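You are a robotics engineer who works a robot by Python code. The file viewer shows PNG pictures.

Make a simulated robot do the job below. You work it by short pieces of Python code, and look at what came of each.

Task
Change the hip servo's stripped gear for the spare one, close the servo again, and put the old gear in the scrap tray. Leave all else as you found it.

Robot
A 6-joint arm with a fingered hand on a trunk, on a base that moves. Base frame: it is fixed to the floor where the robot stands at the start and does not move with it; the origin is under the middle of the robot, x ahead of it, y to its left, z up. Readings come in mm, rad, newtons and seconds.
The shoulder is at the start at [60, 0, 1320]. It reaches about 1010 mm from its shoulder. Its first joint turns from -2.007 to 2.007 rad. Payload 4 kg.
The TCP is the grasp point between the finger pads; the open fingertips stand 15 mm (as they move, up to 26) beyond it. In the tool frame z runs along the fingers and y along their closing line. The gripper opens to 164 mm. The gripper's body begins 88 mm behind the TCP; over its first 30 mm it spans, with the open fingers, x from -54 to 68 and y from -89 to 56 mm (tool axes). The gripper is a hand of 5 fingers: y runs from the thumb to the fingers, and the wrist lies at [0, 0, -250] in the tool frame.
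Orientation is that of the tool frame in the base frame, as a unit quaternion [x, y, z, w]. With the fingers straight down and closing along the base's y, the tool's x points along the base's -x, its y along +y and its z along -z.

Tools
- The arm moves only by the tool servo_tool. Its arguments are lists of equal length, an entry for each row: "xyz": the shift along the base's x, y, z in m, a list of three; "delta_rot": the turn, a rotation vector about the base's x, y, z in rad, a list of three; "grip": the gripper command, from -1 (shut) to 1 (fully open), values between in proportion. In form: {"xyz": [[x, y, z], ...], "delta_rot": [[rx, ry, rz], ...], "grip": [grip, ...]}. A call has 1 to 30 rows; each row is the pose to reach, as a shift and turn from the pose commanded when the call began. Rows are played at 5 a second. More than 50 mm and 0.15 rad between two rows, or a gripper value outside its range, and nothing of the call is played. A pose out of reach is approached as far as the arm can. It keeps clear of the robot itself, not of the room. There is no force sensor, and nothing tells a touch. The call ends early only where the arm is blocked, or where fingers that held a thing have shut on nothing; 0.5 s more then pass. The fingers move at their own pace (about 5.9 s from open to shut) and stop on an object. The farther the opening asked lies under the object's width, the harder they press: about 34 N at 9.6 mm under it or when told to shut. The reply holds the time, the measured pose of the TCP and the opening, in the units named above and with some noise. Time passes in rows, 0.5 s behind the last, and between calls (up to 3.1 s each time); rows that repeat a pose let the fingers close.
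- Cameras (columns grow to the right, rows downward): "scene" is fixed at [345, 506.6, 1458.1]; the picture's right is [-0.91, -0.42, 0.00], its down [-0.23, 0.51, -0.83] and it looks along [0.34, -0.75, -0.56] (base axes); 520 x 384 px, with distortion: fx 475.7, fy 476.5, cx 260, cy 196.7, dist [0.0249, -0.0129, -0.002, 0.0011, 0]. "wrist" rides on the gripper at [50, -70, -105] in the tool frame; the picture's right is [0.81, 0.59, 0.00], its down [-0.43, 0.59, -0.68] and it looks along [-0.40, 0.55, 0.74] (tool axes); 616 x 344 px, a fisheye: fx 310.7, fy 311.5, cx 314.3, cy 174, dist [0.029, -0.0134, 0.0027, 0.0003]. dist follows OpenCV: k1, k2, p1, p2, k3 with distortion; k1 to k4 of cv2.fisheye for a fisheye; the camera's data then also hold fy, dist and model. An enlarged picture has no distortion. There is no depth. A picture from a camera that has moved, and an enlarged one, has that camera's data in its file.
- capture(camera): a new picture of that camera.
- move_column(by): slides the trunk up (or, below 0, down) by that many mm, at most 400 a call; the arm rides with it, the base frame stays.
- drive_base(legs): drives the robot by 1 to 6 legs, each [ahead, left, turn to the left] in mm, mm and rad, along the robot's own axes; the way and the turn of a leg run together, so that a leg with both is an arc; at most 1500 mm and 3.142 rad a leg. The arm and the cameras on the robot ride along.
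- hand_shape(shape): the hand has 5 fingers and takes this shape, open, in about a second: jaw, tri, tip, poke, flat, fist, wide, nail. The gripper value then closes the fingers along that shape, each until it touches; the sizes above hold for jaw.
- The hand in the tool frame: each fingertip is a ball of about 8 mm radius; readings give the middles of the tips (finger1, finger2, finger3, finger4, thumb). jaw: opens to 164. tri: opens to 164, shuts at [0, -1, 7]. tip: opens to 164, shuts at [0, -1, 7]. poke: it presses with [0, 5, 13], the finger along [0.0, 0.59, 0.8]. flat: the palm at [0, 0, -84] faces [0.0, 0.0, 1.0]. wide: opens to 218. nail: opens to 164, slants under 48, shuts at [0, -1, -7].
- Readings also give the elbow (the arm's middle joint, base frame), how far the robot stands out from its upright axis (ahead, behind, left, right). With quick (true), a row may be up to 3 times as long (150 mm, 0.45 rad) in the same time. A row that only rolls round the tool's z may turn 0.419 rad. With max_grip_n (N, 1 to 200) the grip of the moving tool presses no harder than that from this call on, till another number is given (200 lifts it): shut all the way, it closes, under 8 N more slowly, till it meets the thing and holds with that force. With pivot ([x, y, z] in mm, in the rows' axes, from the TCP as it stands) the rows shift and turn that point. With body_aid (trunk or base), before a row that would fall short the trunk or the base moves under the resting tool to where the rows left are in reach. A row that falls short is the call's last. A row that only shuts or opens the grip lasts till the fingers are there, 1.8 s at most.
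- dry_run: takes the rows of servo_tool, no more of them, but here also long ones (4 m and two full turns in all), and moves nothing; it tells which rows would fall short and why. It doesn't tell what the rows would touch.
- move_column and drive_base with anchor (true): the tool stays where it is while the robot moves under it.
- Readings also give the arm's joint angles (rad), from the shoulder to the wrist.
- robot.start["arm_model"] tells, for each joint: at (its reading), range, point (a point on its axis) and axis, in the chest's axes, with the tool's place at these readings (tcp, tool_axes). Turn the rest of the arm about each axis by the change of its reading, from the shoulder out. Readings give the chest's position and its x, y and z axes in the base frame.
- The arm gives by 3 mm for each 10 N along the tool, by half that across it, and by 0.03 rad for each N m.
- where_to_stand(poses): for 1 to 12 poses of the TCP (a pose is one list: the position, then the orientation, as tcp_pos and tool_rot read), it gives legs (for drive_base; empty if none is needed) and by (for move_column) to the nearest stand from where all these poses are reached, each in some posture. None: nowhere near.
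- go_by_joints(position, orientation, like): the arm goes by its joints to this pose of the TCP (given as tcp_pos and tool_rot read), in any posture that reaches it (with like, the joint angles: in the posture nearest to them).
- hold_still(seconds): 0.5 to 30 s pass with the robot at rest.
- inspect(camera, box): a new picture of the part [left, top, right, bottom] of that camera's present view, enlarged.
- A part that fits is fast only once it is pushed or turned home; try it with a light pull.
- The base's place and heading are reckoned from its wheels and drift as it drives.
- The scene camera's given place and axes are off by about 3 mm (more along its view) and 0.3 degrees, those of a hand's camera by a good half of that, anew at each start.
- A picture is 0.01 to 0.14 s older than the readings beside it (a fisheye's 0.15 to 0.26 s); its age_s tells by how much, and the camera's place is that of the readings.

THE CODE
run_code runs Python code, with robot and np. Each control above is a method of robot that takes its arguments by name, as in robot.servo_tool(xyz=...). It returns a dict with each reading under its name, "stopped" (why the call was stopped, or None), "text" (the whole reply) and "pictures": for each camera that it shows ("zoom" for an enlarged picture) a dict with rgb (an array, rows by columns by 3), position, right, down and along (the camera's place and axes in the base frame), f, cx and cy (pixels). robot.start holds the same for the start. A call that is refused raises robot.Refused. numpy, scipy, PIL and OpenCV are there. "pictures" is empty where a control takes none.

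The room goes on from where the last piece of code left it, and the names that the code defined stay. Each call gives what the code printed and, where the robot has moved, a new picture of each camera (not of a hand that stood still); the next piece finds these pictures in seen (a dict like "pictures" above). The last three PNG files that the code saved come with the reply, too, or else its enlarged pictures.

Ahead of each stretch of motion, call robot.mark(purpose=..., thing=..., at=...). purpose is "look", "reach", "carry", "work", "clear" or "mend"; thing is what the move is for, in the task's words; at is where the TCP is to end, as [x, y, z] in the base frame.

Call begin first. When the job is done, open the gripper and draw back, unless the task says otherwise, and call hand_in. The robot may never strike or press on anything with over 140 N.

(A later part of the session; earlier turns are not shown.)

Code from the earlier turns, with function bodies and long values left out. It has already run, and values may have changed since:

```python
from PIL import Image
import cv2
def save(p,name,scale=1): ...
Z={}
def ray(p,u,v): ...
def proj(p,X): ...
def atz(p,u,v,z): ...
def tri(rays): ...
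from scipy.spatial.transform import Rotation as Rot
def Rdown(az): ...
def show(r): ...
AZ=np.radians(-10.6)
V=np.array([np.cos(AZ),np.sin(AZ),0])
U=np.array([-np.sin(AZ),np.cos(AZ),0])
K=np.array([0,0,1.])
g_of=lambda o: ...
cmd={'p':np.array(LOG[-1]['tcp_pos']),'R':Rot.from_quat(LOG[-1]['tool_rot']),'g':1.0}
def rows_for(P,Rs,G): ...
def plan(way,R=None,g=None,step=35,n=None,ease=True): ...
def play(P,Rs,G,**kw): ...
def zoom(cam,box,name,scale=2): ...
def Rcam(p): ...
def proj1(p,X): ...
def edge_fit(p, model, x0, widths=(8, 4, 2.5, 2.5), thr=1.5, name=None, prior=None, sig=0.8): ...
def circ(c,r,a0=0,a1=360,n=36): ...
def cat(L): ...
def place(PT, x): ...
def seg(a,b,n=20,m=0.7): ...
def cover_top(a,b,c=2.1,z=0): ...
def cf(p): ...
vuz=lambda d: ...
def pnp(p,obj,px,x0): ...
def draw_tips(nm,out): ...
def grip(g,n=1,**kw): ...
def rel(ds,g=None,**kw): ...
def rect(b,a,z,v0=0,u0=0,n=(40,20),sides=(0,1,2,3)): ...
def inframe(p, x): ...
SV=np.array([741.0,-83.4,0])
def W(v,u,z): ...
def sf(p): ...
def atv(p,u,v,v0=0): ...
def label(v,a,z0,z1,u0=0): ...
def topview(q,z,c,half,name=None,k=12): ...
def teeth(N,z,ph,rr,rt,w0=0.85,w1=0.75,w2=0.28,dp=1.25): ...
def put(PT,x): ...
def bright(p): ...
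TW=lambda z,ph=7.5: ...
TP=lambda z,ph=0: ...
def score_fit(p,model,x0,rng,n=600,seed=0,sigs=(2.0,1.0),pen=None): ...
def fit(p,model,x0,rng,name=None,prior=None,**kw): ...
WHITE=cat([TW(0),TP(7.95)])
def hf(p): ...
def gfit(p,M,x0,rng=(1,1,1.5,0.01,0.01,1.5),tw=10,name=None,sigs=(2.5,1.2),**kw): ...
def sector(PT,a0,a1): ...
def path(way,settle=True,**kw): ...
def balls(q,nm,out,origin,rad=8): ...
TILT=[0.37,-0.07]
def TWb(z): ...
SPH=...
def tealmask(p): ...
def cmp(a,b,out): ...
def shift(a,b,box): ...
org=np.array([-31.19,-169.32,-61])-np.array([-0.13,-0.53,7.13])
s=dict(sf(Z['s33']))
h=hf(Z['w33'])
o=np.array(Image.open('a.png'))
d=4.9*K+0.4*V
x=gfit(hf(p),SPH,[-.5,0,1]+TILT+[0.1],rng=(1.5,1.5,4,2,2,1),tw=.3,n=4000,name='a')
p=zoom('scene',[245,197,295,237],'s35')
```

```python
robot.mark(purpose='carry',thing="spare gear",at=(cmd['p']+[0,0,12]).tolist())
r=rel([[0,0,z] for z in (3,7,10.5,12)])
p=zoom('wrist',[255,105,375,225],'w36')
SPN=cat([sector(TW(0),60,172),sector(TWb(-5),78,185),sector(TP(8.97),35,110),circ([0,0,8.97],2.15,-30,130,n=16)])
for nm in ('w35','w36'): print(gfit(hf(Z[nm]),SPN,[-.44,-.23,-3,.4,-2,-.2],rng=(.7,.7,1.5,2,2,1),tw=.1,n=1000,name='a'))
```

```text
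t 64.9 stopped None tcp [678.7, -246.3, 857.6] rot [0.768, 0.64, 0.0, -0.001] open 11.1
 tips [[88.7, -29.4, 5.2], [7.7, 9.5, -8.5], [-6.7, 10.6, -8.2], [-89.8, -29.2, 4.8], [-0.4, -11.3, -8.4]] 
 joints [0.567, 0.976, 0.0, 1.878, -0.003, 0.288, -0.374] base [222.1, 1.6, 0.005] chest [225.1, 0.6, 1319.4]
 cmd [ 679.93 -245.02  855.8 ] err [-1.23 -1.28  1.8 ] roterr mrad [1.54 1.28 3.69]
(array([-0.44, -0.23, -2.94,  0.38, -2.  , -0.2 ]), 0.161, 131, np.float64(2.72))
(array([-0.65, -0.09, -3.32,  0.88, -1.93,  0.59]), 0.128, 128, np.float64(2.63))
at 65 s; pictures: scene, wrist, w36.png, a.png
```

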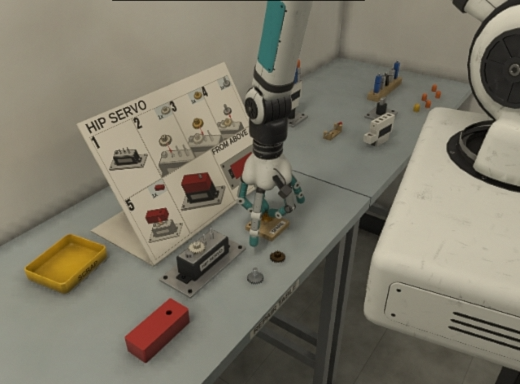

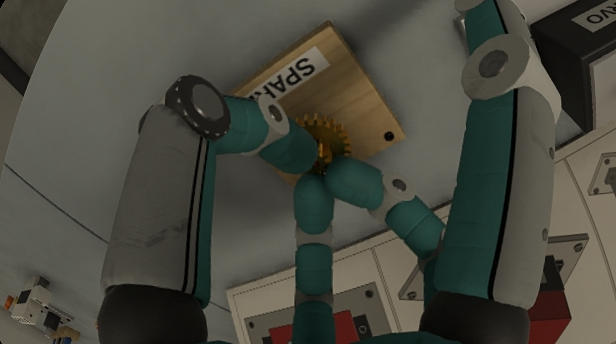

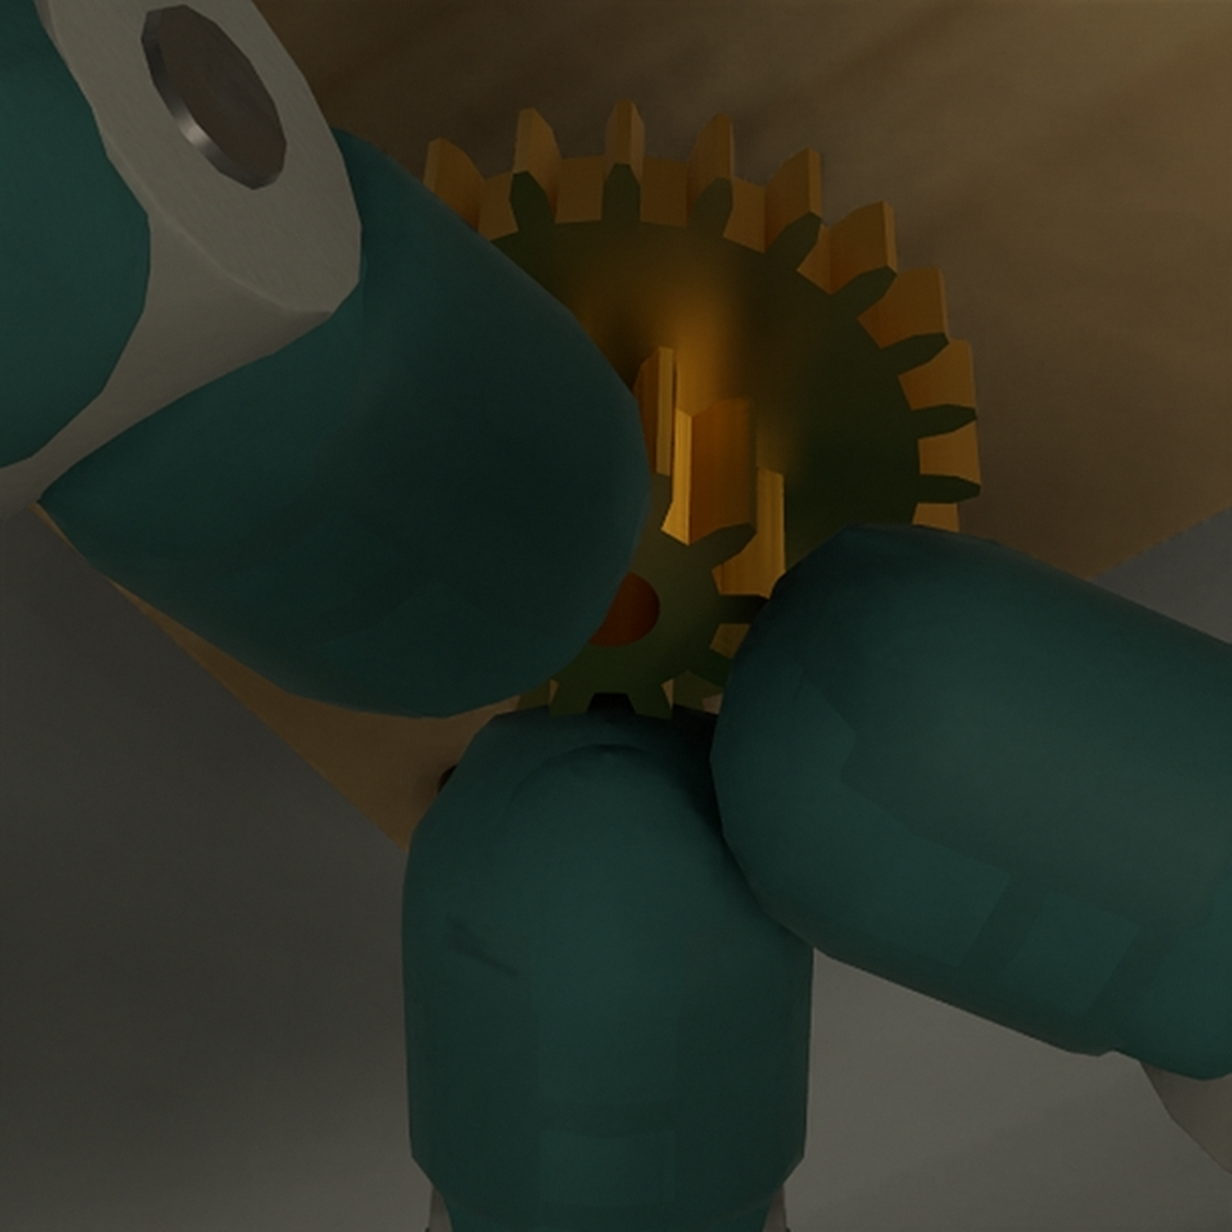

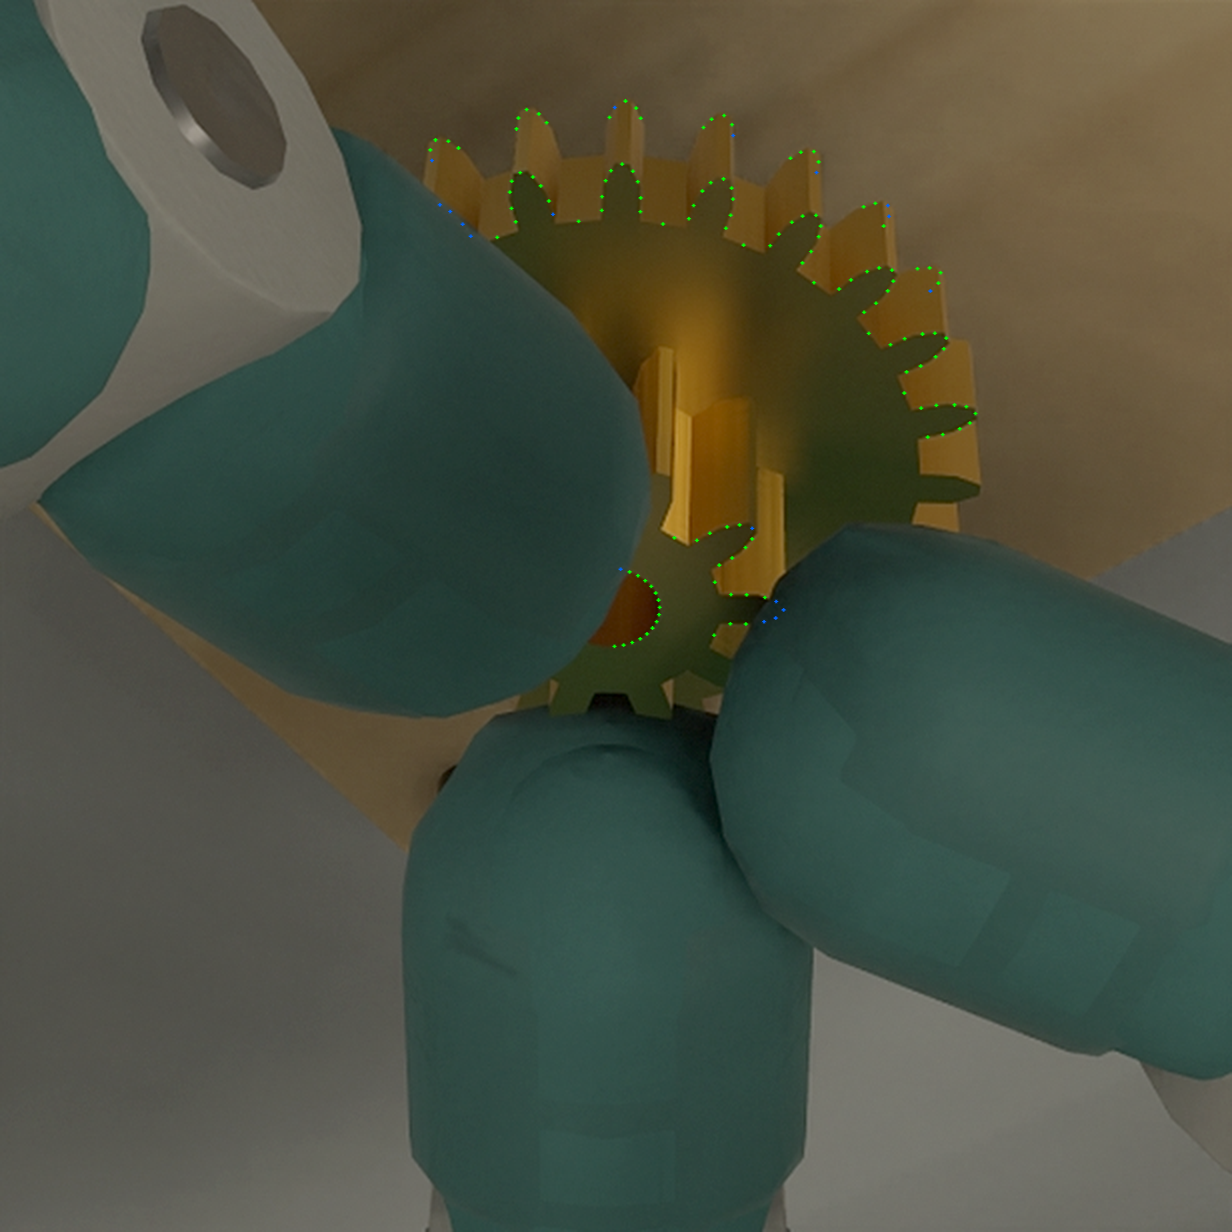

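```python
MH=np.array([[0,1,0],[1,0,0],[0,0,-1.]]);RH=Rot.from_matrix(MH)
def Rx_(x): return Rot.from_rotvec(np.radians([x[3],x[4],0]))*Rot.from_rotvec([0,0,np.radians(x[5])])
R0=Rdown(AZ)
R_SERVO=R0*RH*Rx_([0,0,0,.36,-.08,.12])      # servo axes in the commanded frame
def hand_for(xg,target,Rt=None,pt=(0,0,-5)):
    Rt=R_SERVO if Rt is None else Rt
    Rh=Rt*Rx_(xg).inv();return np.array(target)-Rh.apply(np.array(xg[:3])+Rx_(xg).apply(pt)),Rh*RH
xg=np.array([-0.7,-0.09,-3.4,0.88,-1.93,0.59])
P1,R1=hand_for(xg,W(1.3,-4.35,899.5));print(vuz(P1-SV),np.degrees((R1*R0.inv()).as_rotvec()))
PL=path([W(-30,-170,925),W(-5,-40,928),P1+[0,0,16],P1],R=R1,v0=6,v1=2.5,step=32,acc=9);print(np.array([vuz(p-SV) for p in PL[0]]))
robot.mark(purpose='carry',thing="spare gear",at=P1.tolist())
r=play(*PL)
p=zoom('wrist',[255,105,375,225],'w37')
p=zoom('wrist',[280,35,420,175],'w38')
p=zoom('scene',[180,212,232,262],'s38')
```

```text
[  2.1   -4.27 907.87] [-0.16  1.92 -0.46]
[[ -30.27 -170.09  863.43]
 [ -30.22 -170.07  875.02]
 [ -30.   -169.26  890.51]
 [ -28.72 -162.98  908.64]
 [ -25.   -143.91  920.96]
 [ -19.91 -117.54  925.88]
 [ -14.36  -88.69  926.83]
 [  -9.45  -63.2   927.12]
 [  -5.26  -41.59  926.97]
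 [  -1.79  -23.88  926.12]
 [   0.89  -10.38  923.21]
 [   2.04   -4.56  916.39]
 [   2.1    -4.27  910.97]
 [   2.1    -4.27  908.27]
 [   2.1    -4.27  907.92]
 [   2.1    -4.27  907.87]]
t 68.9 stopped None tcp [739.4, -88.2, 909.5] rot [0.772, 0.636, -0.013, -0.012] open 11.0
 tips [[88.7, -29.4, 5.2], [7.9, 10.0, -7.7], [-6.7, 10.6, -8.2], [-89.4, -29.2, 4.7], [-0.4, -11.3, -8.4]] 
 joints [0.202, 0.85, 0.0, 1.922, -0.016, 0.4, 0.014] base [222.1, 1.6, 0.005] chest [225.0, 0.6, 1319.2]
 cmd [742.28 -87.98 907.87] err [-2.88 -0.22  1.63] roterr mrad [4.7  1.84 0.45]
at 69 s; pictures: scene, wrist, w37.png, w38.png, s38.png
```

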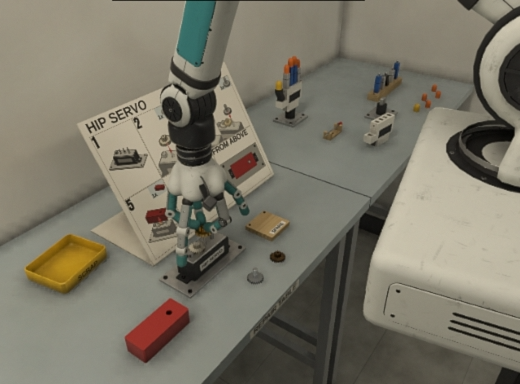

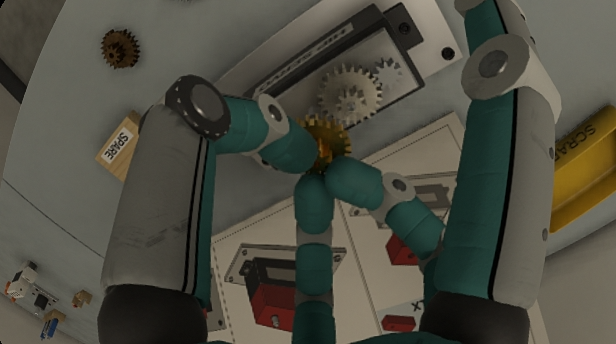

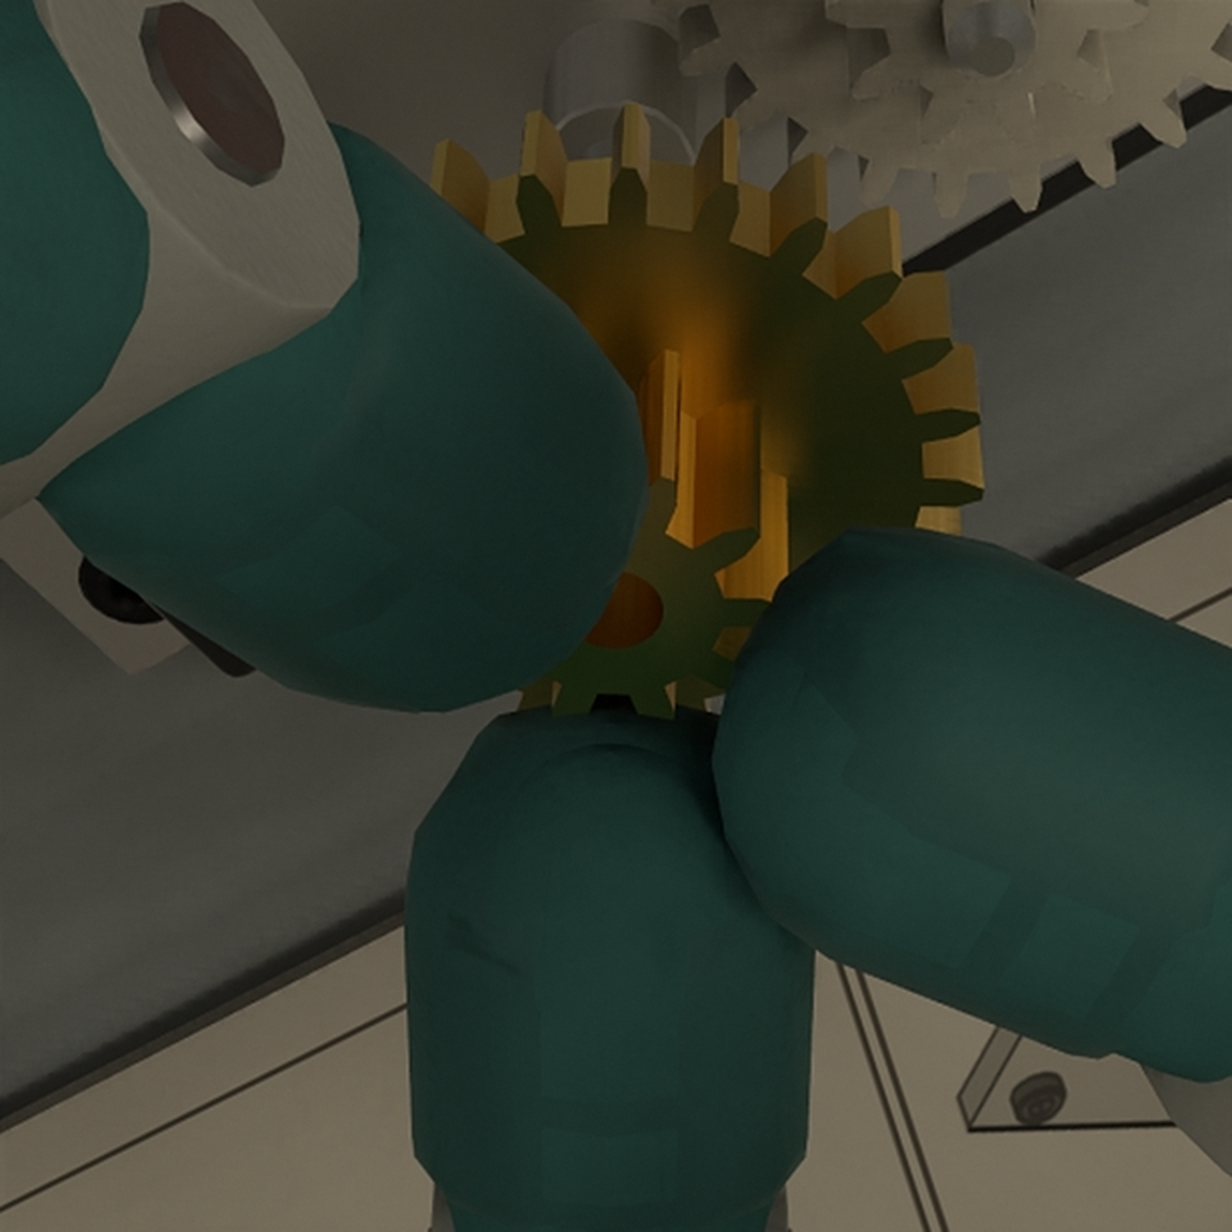

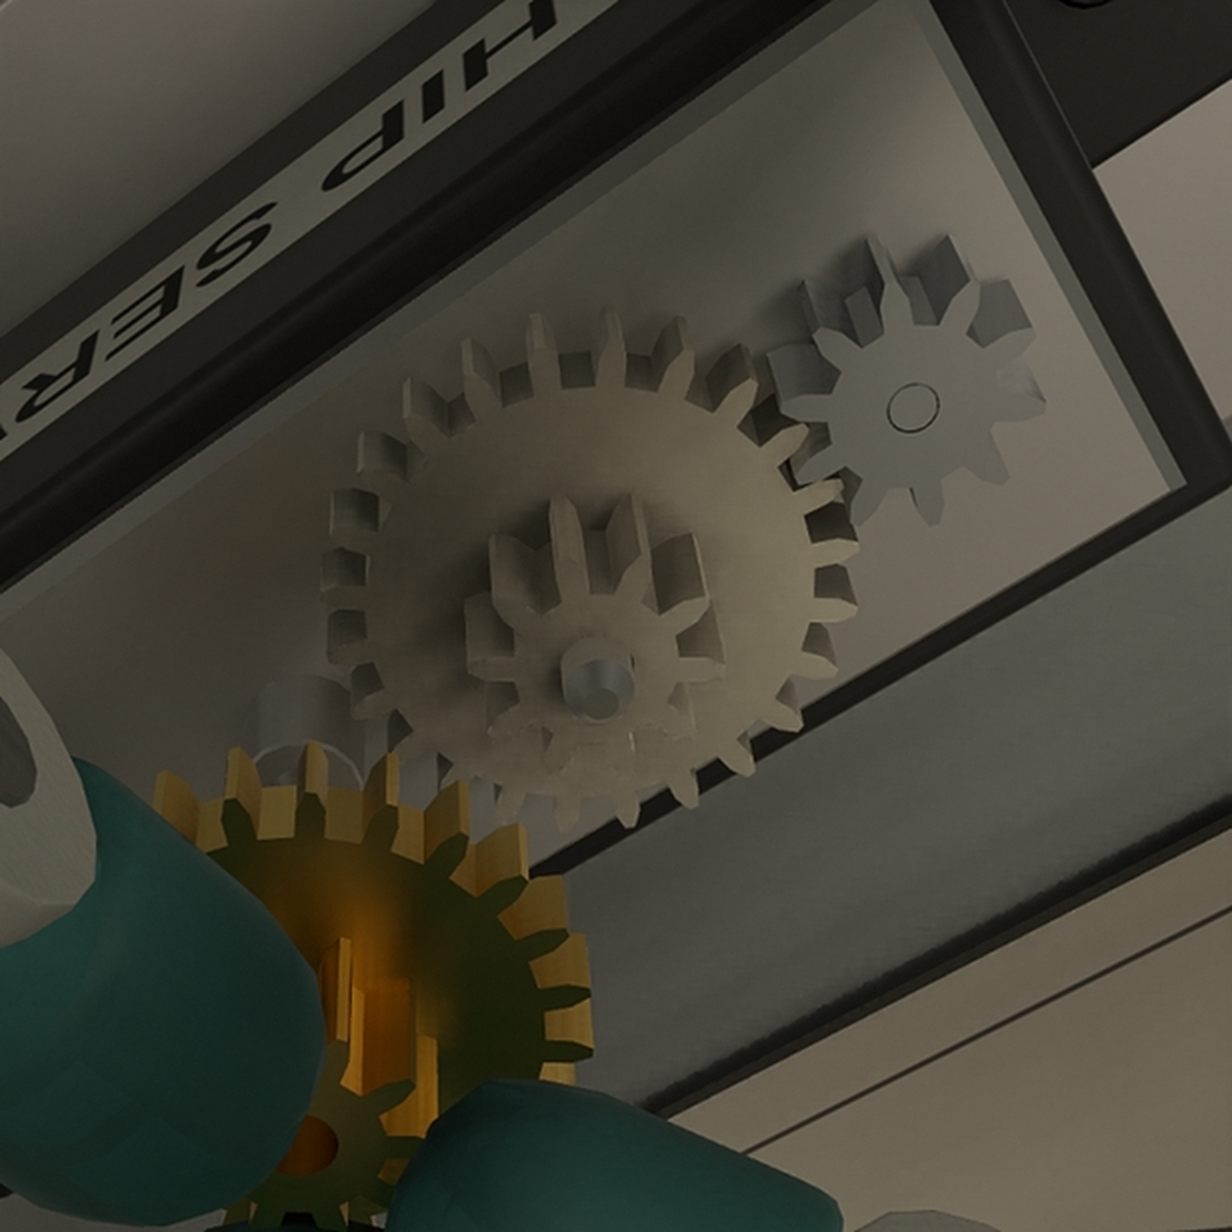

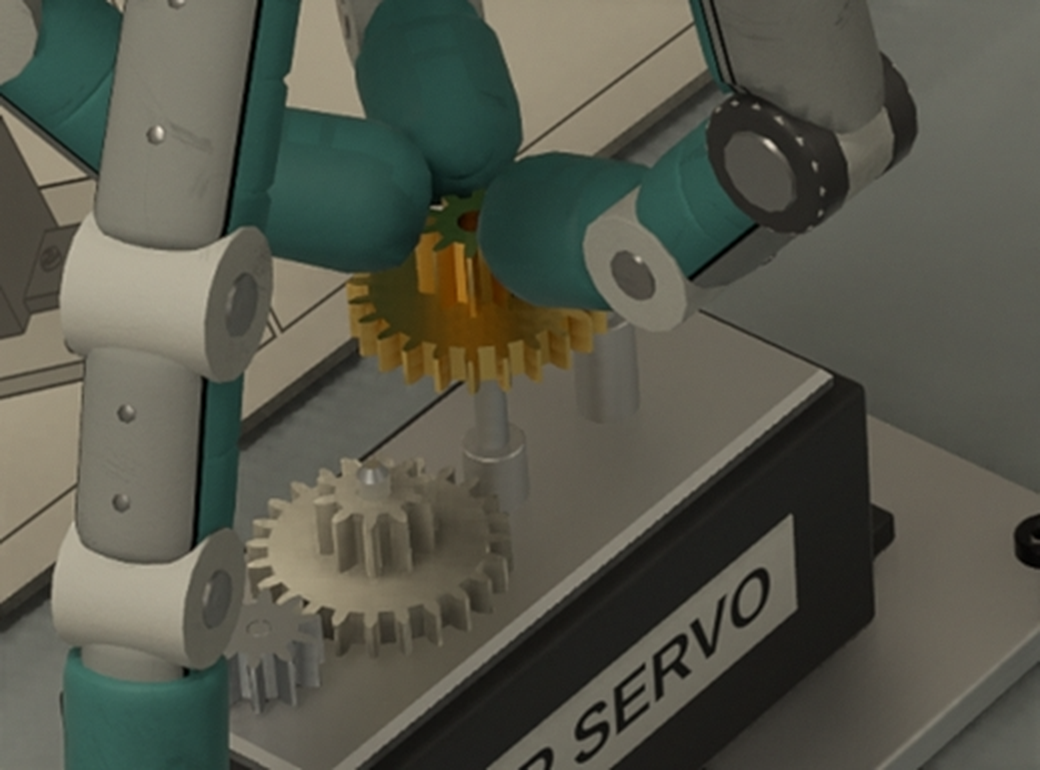

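```python
xw18=np.array([0.06,21.17,-19.34,.35,-.08,.14]);xb18=np.array([0.1,-0.3,-13.02])
SEAT_B=Rx_(xw18).inv().apply(xb18-xw18[:3]);print('seat in white frame',SEAT_B)
def relpose(xw,xg,seat,pt=(0,0,-5)):
    Ri=Rx_(xw).inv();d=Ri.apply(np.array(xg[:3])+Rx_(xg).apply(pt)-xw[:3])-seat-np.array(pt);return d,np.degrees((Ri*Rx_(xg)).as_rotvec())
def predict(world):
    Rh=cmd['R']*RH;rv=np.degrees((Rh.inv()*R_SERVO).as_rotvec());return [*Rh.inv().apply(np.array(world)-cmd['p']),*rv]
WHITE_W=W(1.25,17.1,877.5)
xw=gfit(hf(Z['w38']),WHITE,predict(WHITE_W),rng=(1.5,1.5,2,.01,.01,.5),tw=.5,n=1500);print(xw)
xg=gfit(hf(Z['w37']),SPN,[-.6,-.1,-3.3,.8,-2,.3],rng=(.5,.5,1,1,1,1),tw=.1);print(xg)
print('wrist: bore bottom from seat, rot',relpose(xw[0],xg[0],SEAT_B))
xg2=gfit(hf(Z['w38']),SPN,xg[0],rng=(.2,.2,.3,.3,.3,.3),tw=.1);print(xg2,relpose(xw[0],xg2[0],SEAT_B))
# scene check: same heights, horizontal position
dz=relpose(xw[0],xg[0],SEAT_B)[0][2]
SCN=cat([sector(TW(0),45,180),sector(TWb(-5),70,200)])
ref=fit(sf(Z['s9']),lambda x:put(cat([sector(TW(0),20,230),TP(8.97)]),[x[0],x[1],-15.3,0,0,x[2]]),[0,-5,0],[.4,.4,.5],sigs=(1,.7));print(ref)
now=fit(sf(Z['s38']),lambda x:put(SCN,[x[0],x[1],-15.3+dz,x[3],x[4],x[2]]),[0,-5,0,0,0],[1,1,1,.5,.5],sigs=(1.5,.8),name='a');print(now,now[0][:3]-ref[0])
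```

```text
seat in white frame [ -0.   -21.43   6.45]
(array([ -0.52,  21.27, -29.75,   0.62,  -1.85,   0.69]), 0.127, 311, np.float64(2.32))
(array([-0.32, -0.07, -3.56,  1.44, -1.7 ,  0.35]), 0.156, 129, np.float64(2.97))
wrist: bore bottom from seat, rot (array([ 0.79,  0.43, 19.96]), array([ 0.82,  0.14, -0.35]))
(array([-0.37, -0.06, -3.49,  1.26, -1.63,  0.21]), 0.119, 132, np.float64(2.97)) (array([ 0.74,  0.43, 20.03]), array([ 0.64,  0.21, -0.49]))
(array([-0.3 , -4.74,  0.08]), 0.188, 205, np.float64(3.04))
(array([-0.19, -4.97, -0.98,  0.5 ,  0.65]), 0.187, 118, np.float64(2.79)) [ 0.1  -0.23 -1.06]
at 69 s; pictures: a.png
```

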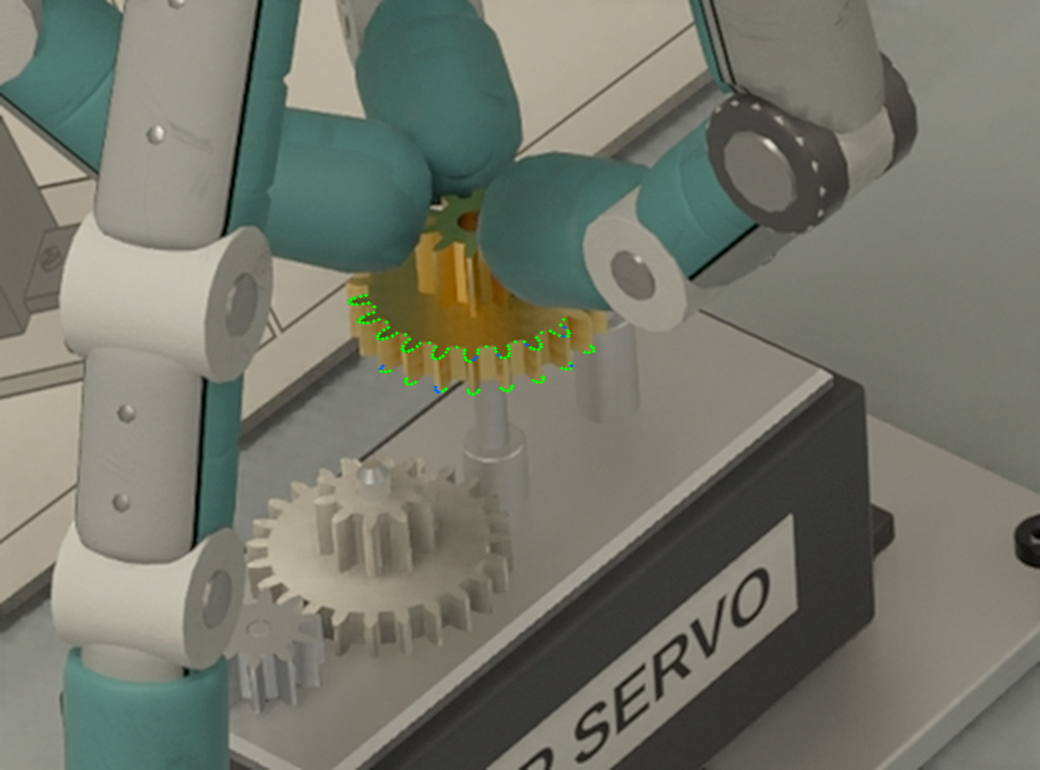

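```python
WSC=cat([sector(TW(0),20,230),TP(7.95)])
def white_scene(nm): return fit(sf(Z[nm]),lambda x:put(WSC,[x[0],x[1],-21.75,0,0,x[2]]),[0,16.4,0],[.4,.4,.5],sigs=(1,.7),n=100)[0]
print(white_scene('s9'),white_scene('s24'),white_scene('s38'))
def measure_spare(tag,xg0):
    zoom('wrist',[280,45,420,185],'w'+tag);zoom('scene',[180,212,232,262],'s'+tag);h=hf(Z['w'+tag])
    xw=gfit(h,WHITE,predict(WHITE_W),rng=(1.5,1.5,2,.01,.01,.5),tw=.5,n=1000)
    xg=gfit(h,SPN,xg0,rng=(.7,.7,1.5,1,1,1),tw=.1,n=1000)
    d,rv=relpose(xw[0],xg[0],SEAT_B);print(xw,'\n',xg,'\n wrist',d,rv)
    now=fit(sf(Z['s'+tag]),lambda x:put(SCN,[x[0],x[1],-15.3+d[2],x[3],x[4],x[2]]),[0,-5,0,0,0],[1,1,1,.5,.5],sigs=(1.5,.8));print(' scene',now[0][:3]-ref[0],now[0][3:],now[1:])
    return xw[0],xg[0],d,rv
r=robot.hold_still(seconds=1.0);show(r)
xw,xg,d,rv=measure_spare('39',xg2[0])
```

```text
[-0.25 16.51  0.06] [-0.24 16.52  0.1 ] [-0.31 16.53  0.06]
t 69.9 stopped None tcp [739.4, -88.3, 909.5] rot [0.772, 0.636, -0.013, -0.012] open 11.0
 tips [[88.7, -29.4, 5.2], [7.9, 10.0, -7.7], [-6.7, 10.6, -8.2], [-89.4, -29.2, 4.7], [-0.4, -11.3, -8.4]] 
 joints [0.202, 0.85, 0.0, 1.922, -0.016, 0.401, 0.014] base [222.1, 1.6, 0.005] chest [225.0, 0.6, 1319.2]
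(array([  0.23,  21.86, -29.76,   0.67,  -1.87,   0.69]), 0.123, 311, np.float64(2.34)) 
 (array([-0.38, -0.04, -3.46,  1.38, -1.67,  0.29]), 0.13, 131, np.float64(2.93)) 
 wrist [-0.01 -0.1  20.12] [ 0.71  0.19 -0.41]
 scene [-0.14 -0.4  -1.18] [0.28 0.63] (0.171, 119, np.float64(2.78))
at 70 s; pictures: scene, wrist, w39.png, s39.png
```

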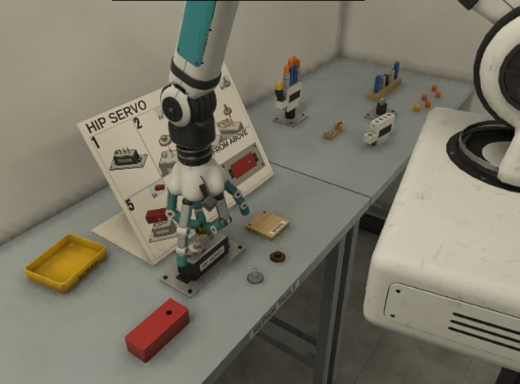

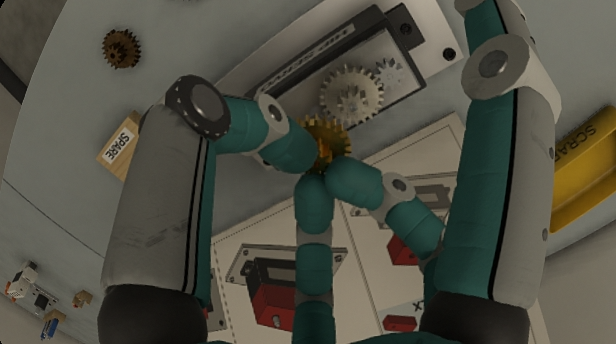

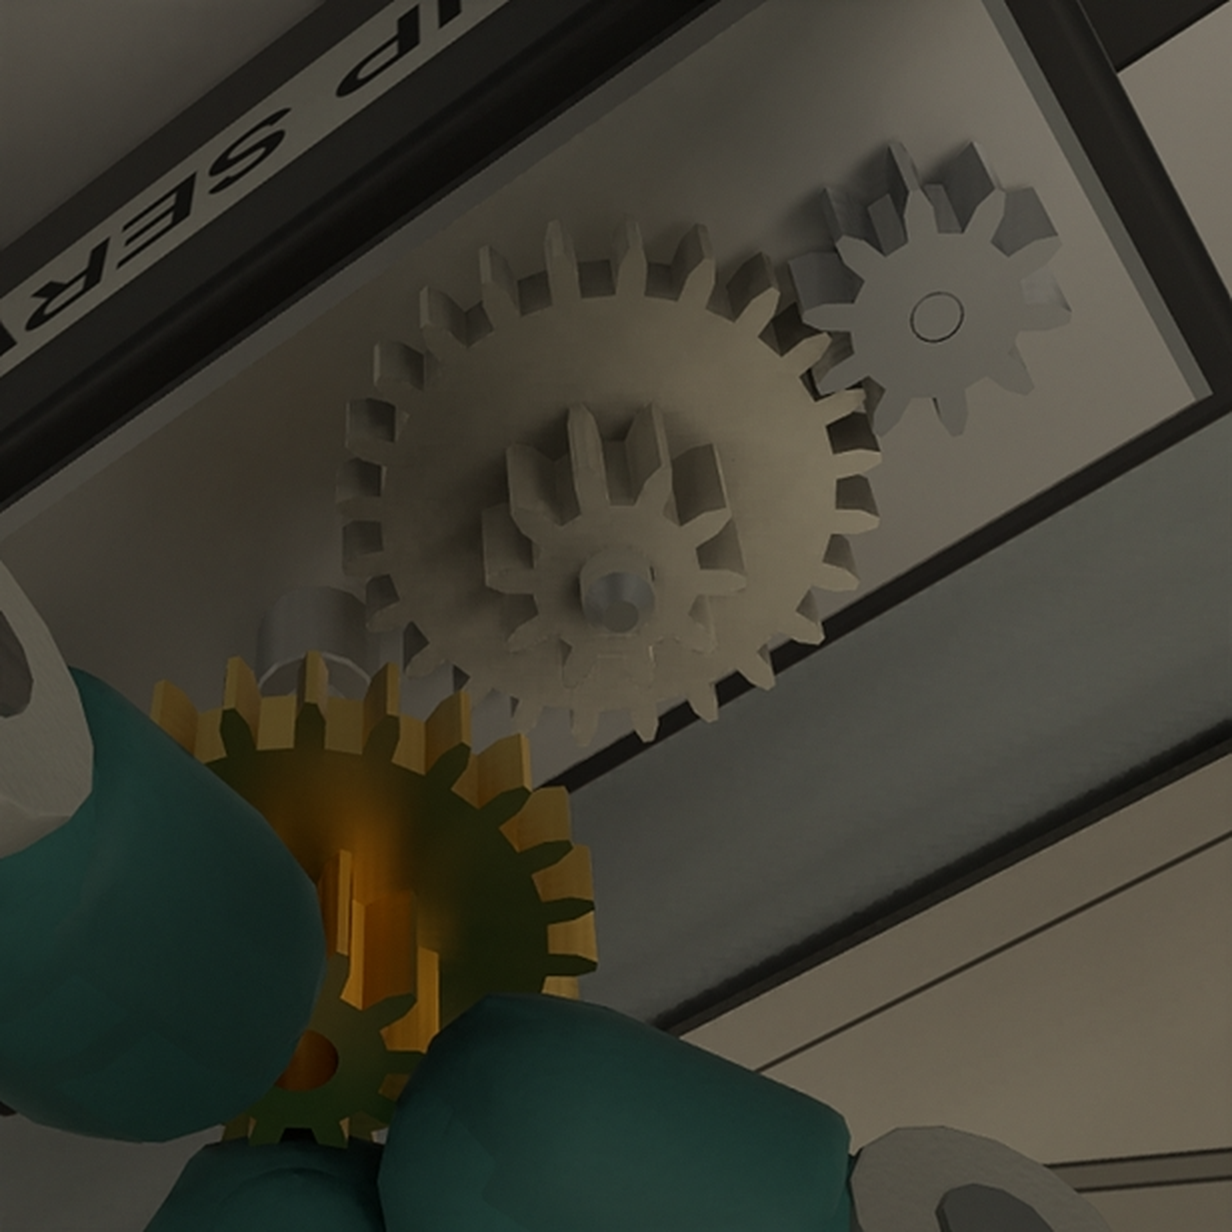

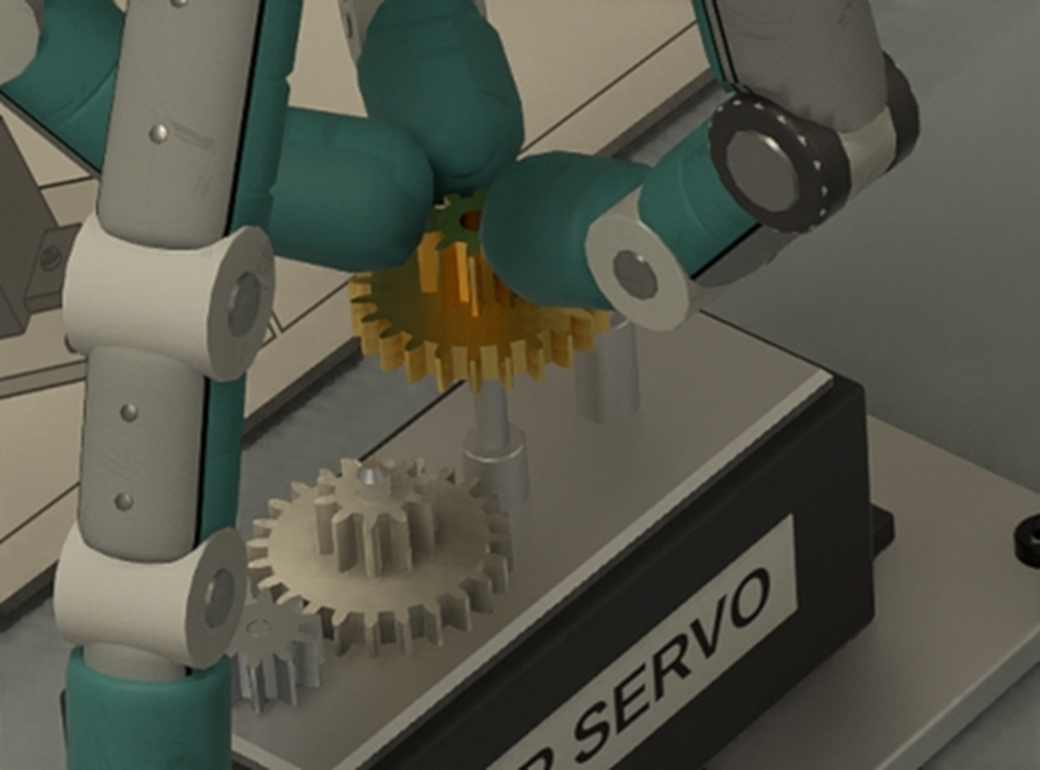

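```python
def fine(dvuz,rot_deg=(0,0,0),zs=None,**kw):
    # lateral and turn corrections go into the first two rows; zs = heights of the rows
    P=[];Rs=[]
    for i,z in enumerate(zs):
        k=min(1,(i+1)/2);P.append(cmd['p']+k*(dvuz[0]*V+dvuz[1]*U)+z*K)
        Rs.append(Rot.from_rotvec(k*np.radians(rot_deg[0]*V+rot_deg[1]*U+rot_deg[2]*K))*cmd['R'])
    return play(P,Rs,[cmd['g']]*len(P),**kw)
robot.mark(purpose='carry',thing="spare gear",at=(cmd['p']-20.1*K).tolist())
r=fine((0.0,0.25),(-0.5,-0.25,0.55),zs=[-1,-2,-3,-4,-5,-6.2,-7.6,-9,-10.2,-10.9,-11])
xw,xg,d,rv=measure_spare('40',xg)
```

```text
t 72.2 stopped None tcp [740.0, -88.1, 899.8] rot [0.769, 0.639, -0.015, -0.008] open 10.6
 tips [[88.7, -29.4, 5.2], [6.6, 9.1, -8.1], [-7.9, 9.6, -8.0], [-89.4, -29.2, 4.7], [-0.4, -11.3, -8.4]] 
 joints [0.197, 0.876, 0.0, 1.913, -0.038, 0.38, 0.031] base [222.1, 1.6, 0.005] chest [225.0, 0.6, 1319.1]
 cmd [742.33 -87.74 896.87] err [-2.33 -0.36  2.93] roterr mrad [ 5.49  2.57 -0.56]
(array([ -0.08,  21.29, -20.13,   1.12,  -1.65,   0.22]), 0.131, 282, np.float64(2.04)) 
 (array([-0.54, -0.25, -3.54,  1.11, -0.62, -0.9 ]), 0.149, 131, np.float64(2.93)) 
 wrist [-0.15  0.22 10.57] [-0.01  1.03 -1.13]
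 scene [-0.61  0.5  -1.88] [-0.26  1.6 ] (0.201, 114, np.float64(2.51))
at 72 s; pictures: scene, wrist, w40.png, s40.png
```

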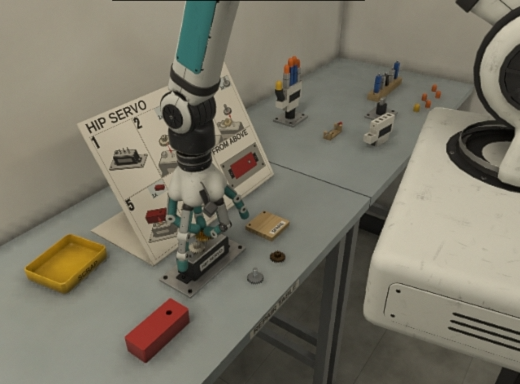

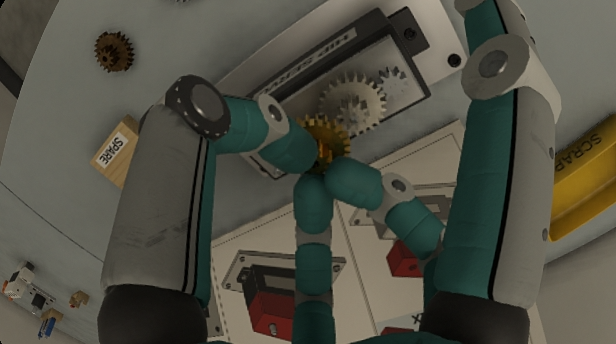

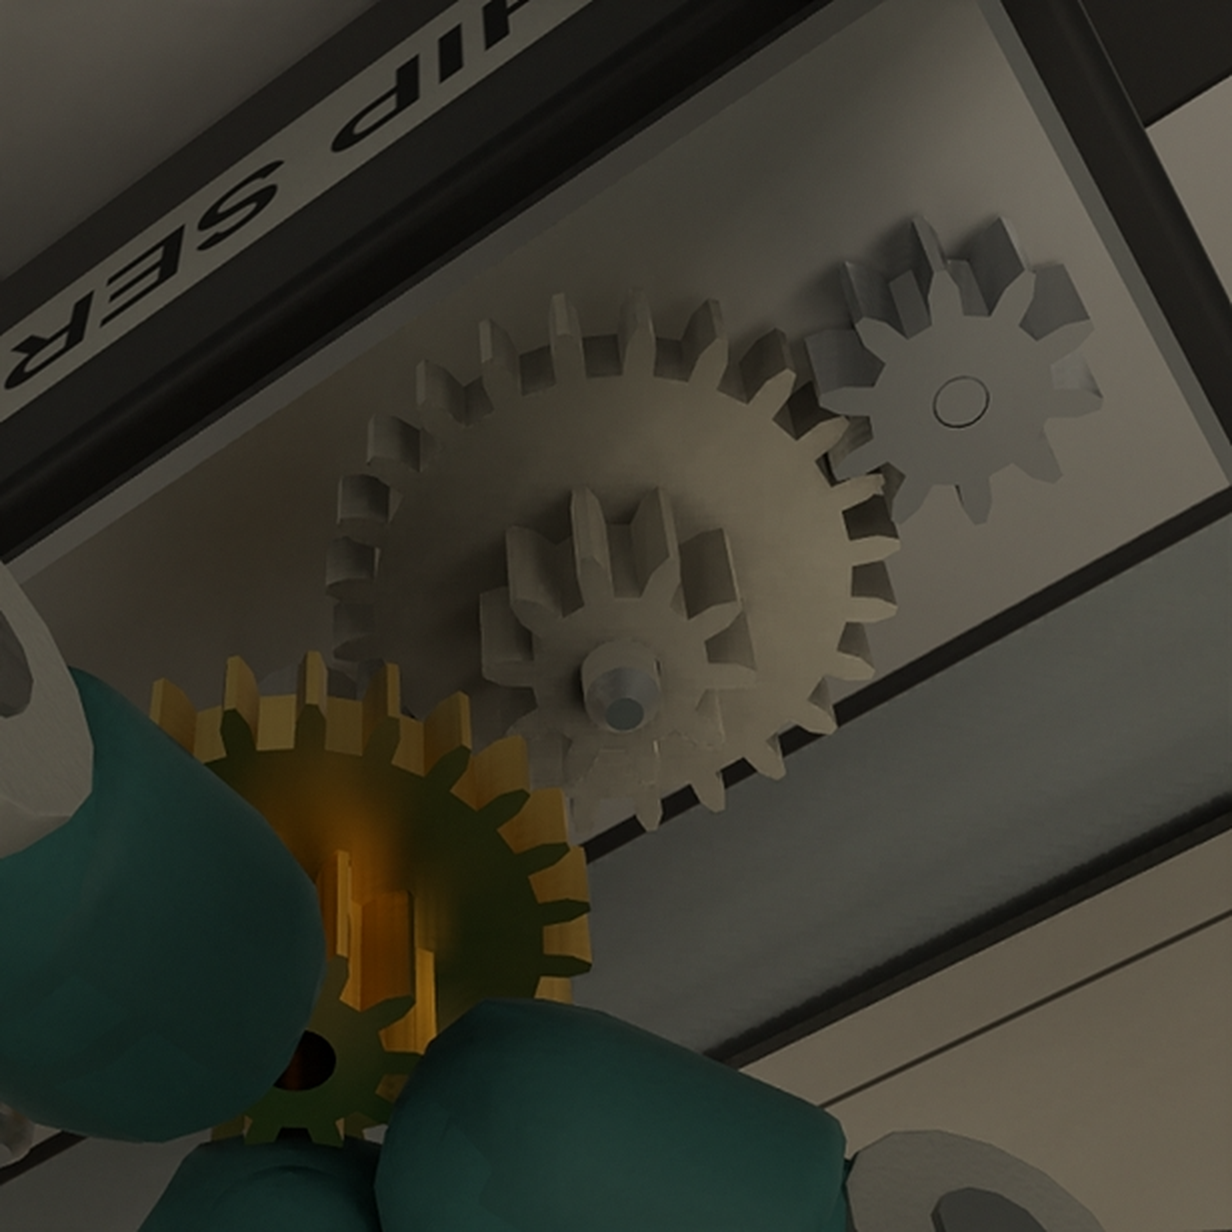

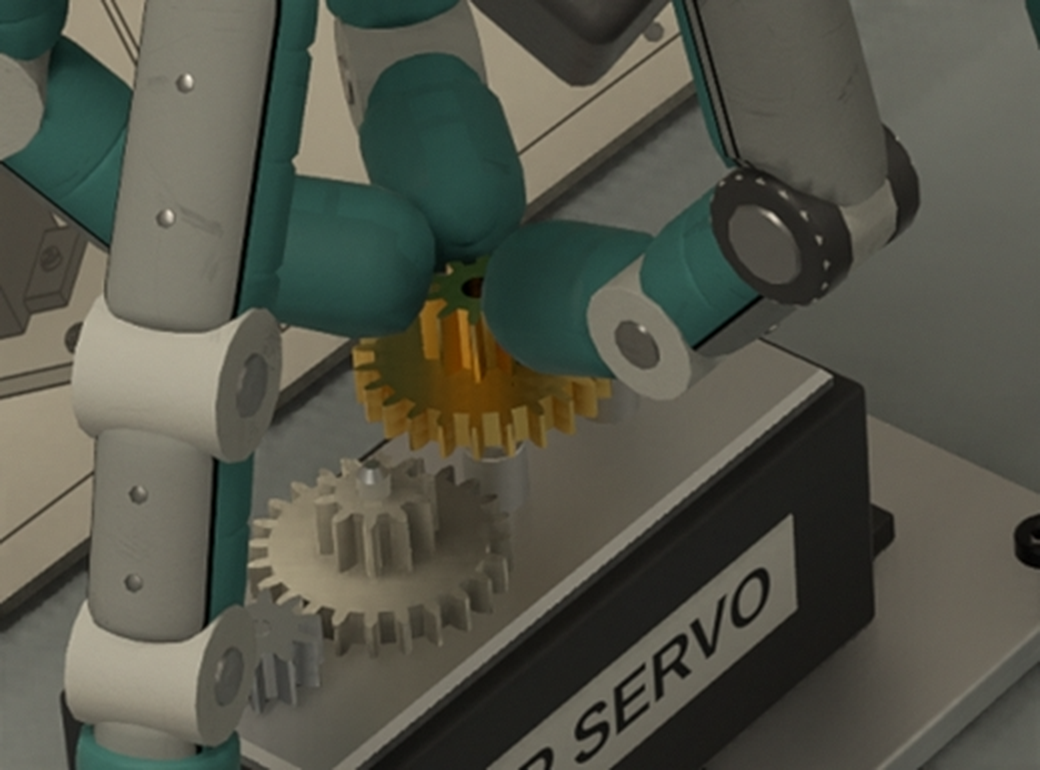

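```python
r=fine((0.1,-0.1),(0,-0.6,1.3),zs=[-0.6,-1.6,-2.8,-4,-5.2,-6.3,-6.95,-7])
xw,xg,d,rv=measure_spare('41',xg)
```

```text
t 73.9 stopped None tcp [741.0, -89.5, 892.3] rot [0.762, 0.648, -0.012, -0.003] open 10.6
 tips [[88.7, -29.4, 5.2], [7.2, 9.8, -7.9], [-7.9, 9.6, -8.0], [-89.4, -29.2, 4.7], [-0.4, -11.3, -8.4]] 
 joints [0.197, 0.892, 0.0, 1.911, -0.044, 0.358, 0.012] base [222.0, 1.6, 0.005] chest [224.8, 0.8, 1319.2]
 cmd [742.41 -87.85 889.87] err [-1.41 -1.65  2.43] roterr mrad [ 3.9   2.04 -0.33]
(array([ -0.11,  21.65, -13.05,   1.11,  -1.19,  -1.09]), 0.11, 272, np.float64(2.21)) 
 (array([-0.61, -0.11, -3.52,  1.63, -0.89, -0.62]), 0.133, 129, np.float64(2.81)) 
 wrist [ 0.08 -0.09  3.51] [0.51 0.31 0.46]
 scene [-0.6   0.28 -0.39] [-0.02  0.79] (0.216, 115, np.float64(2.4))
at 74 s; pictures: scene, wrist, w41.png, s41.png
```

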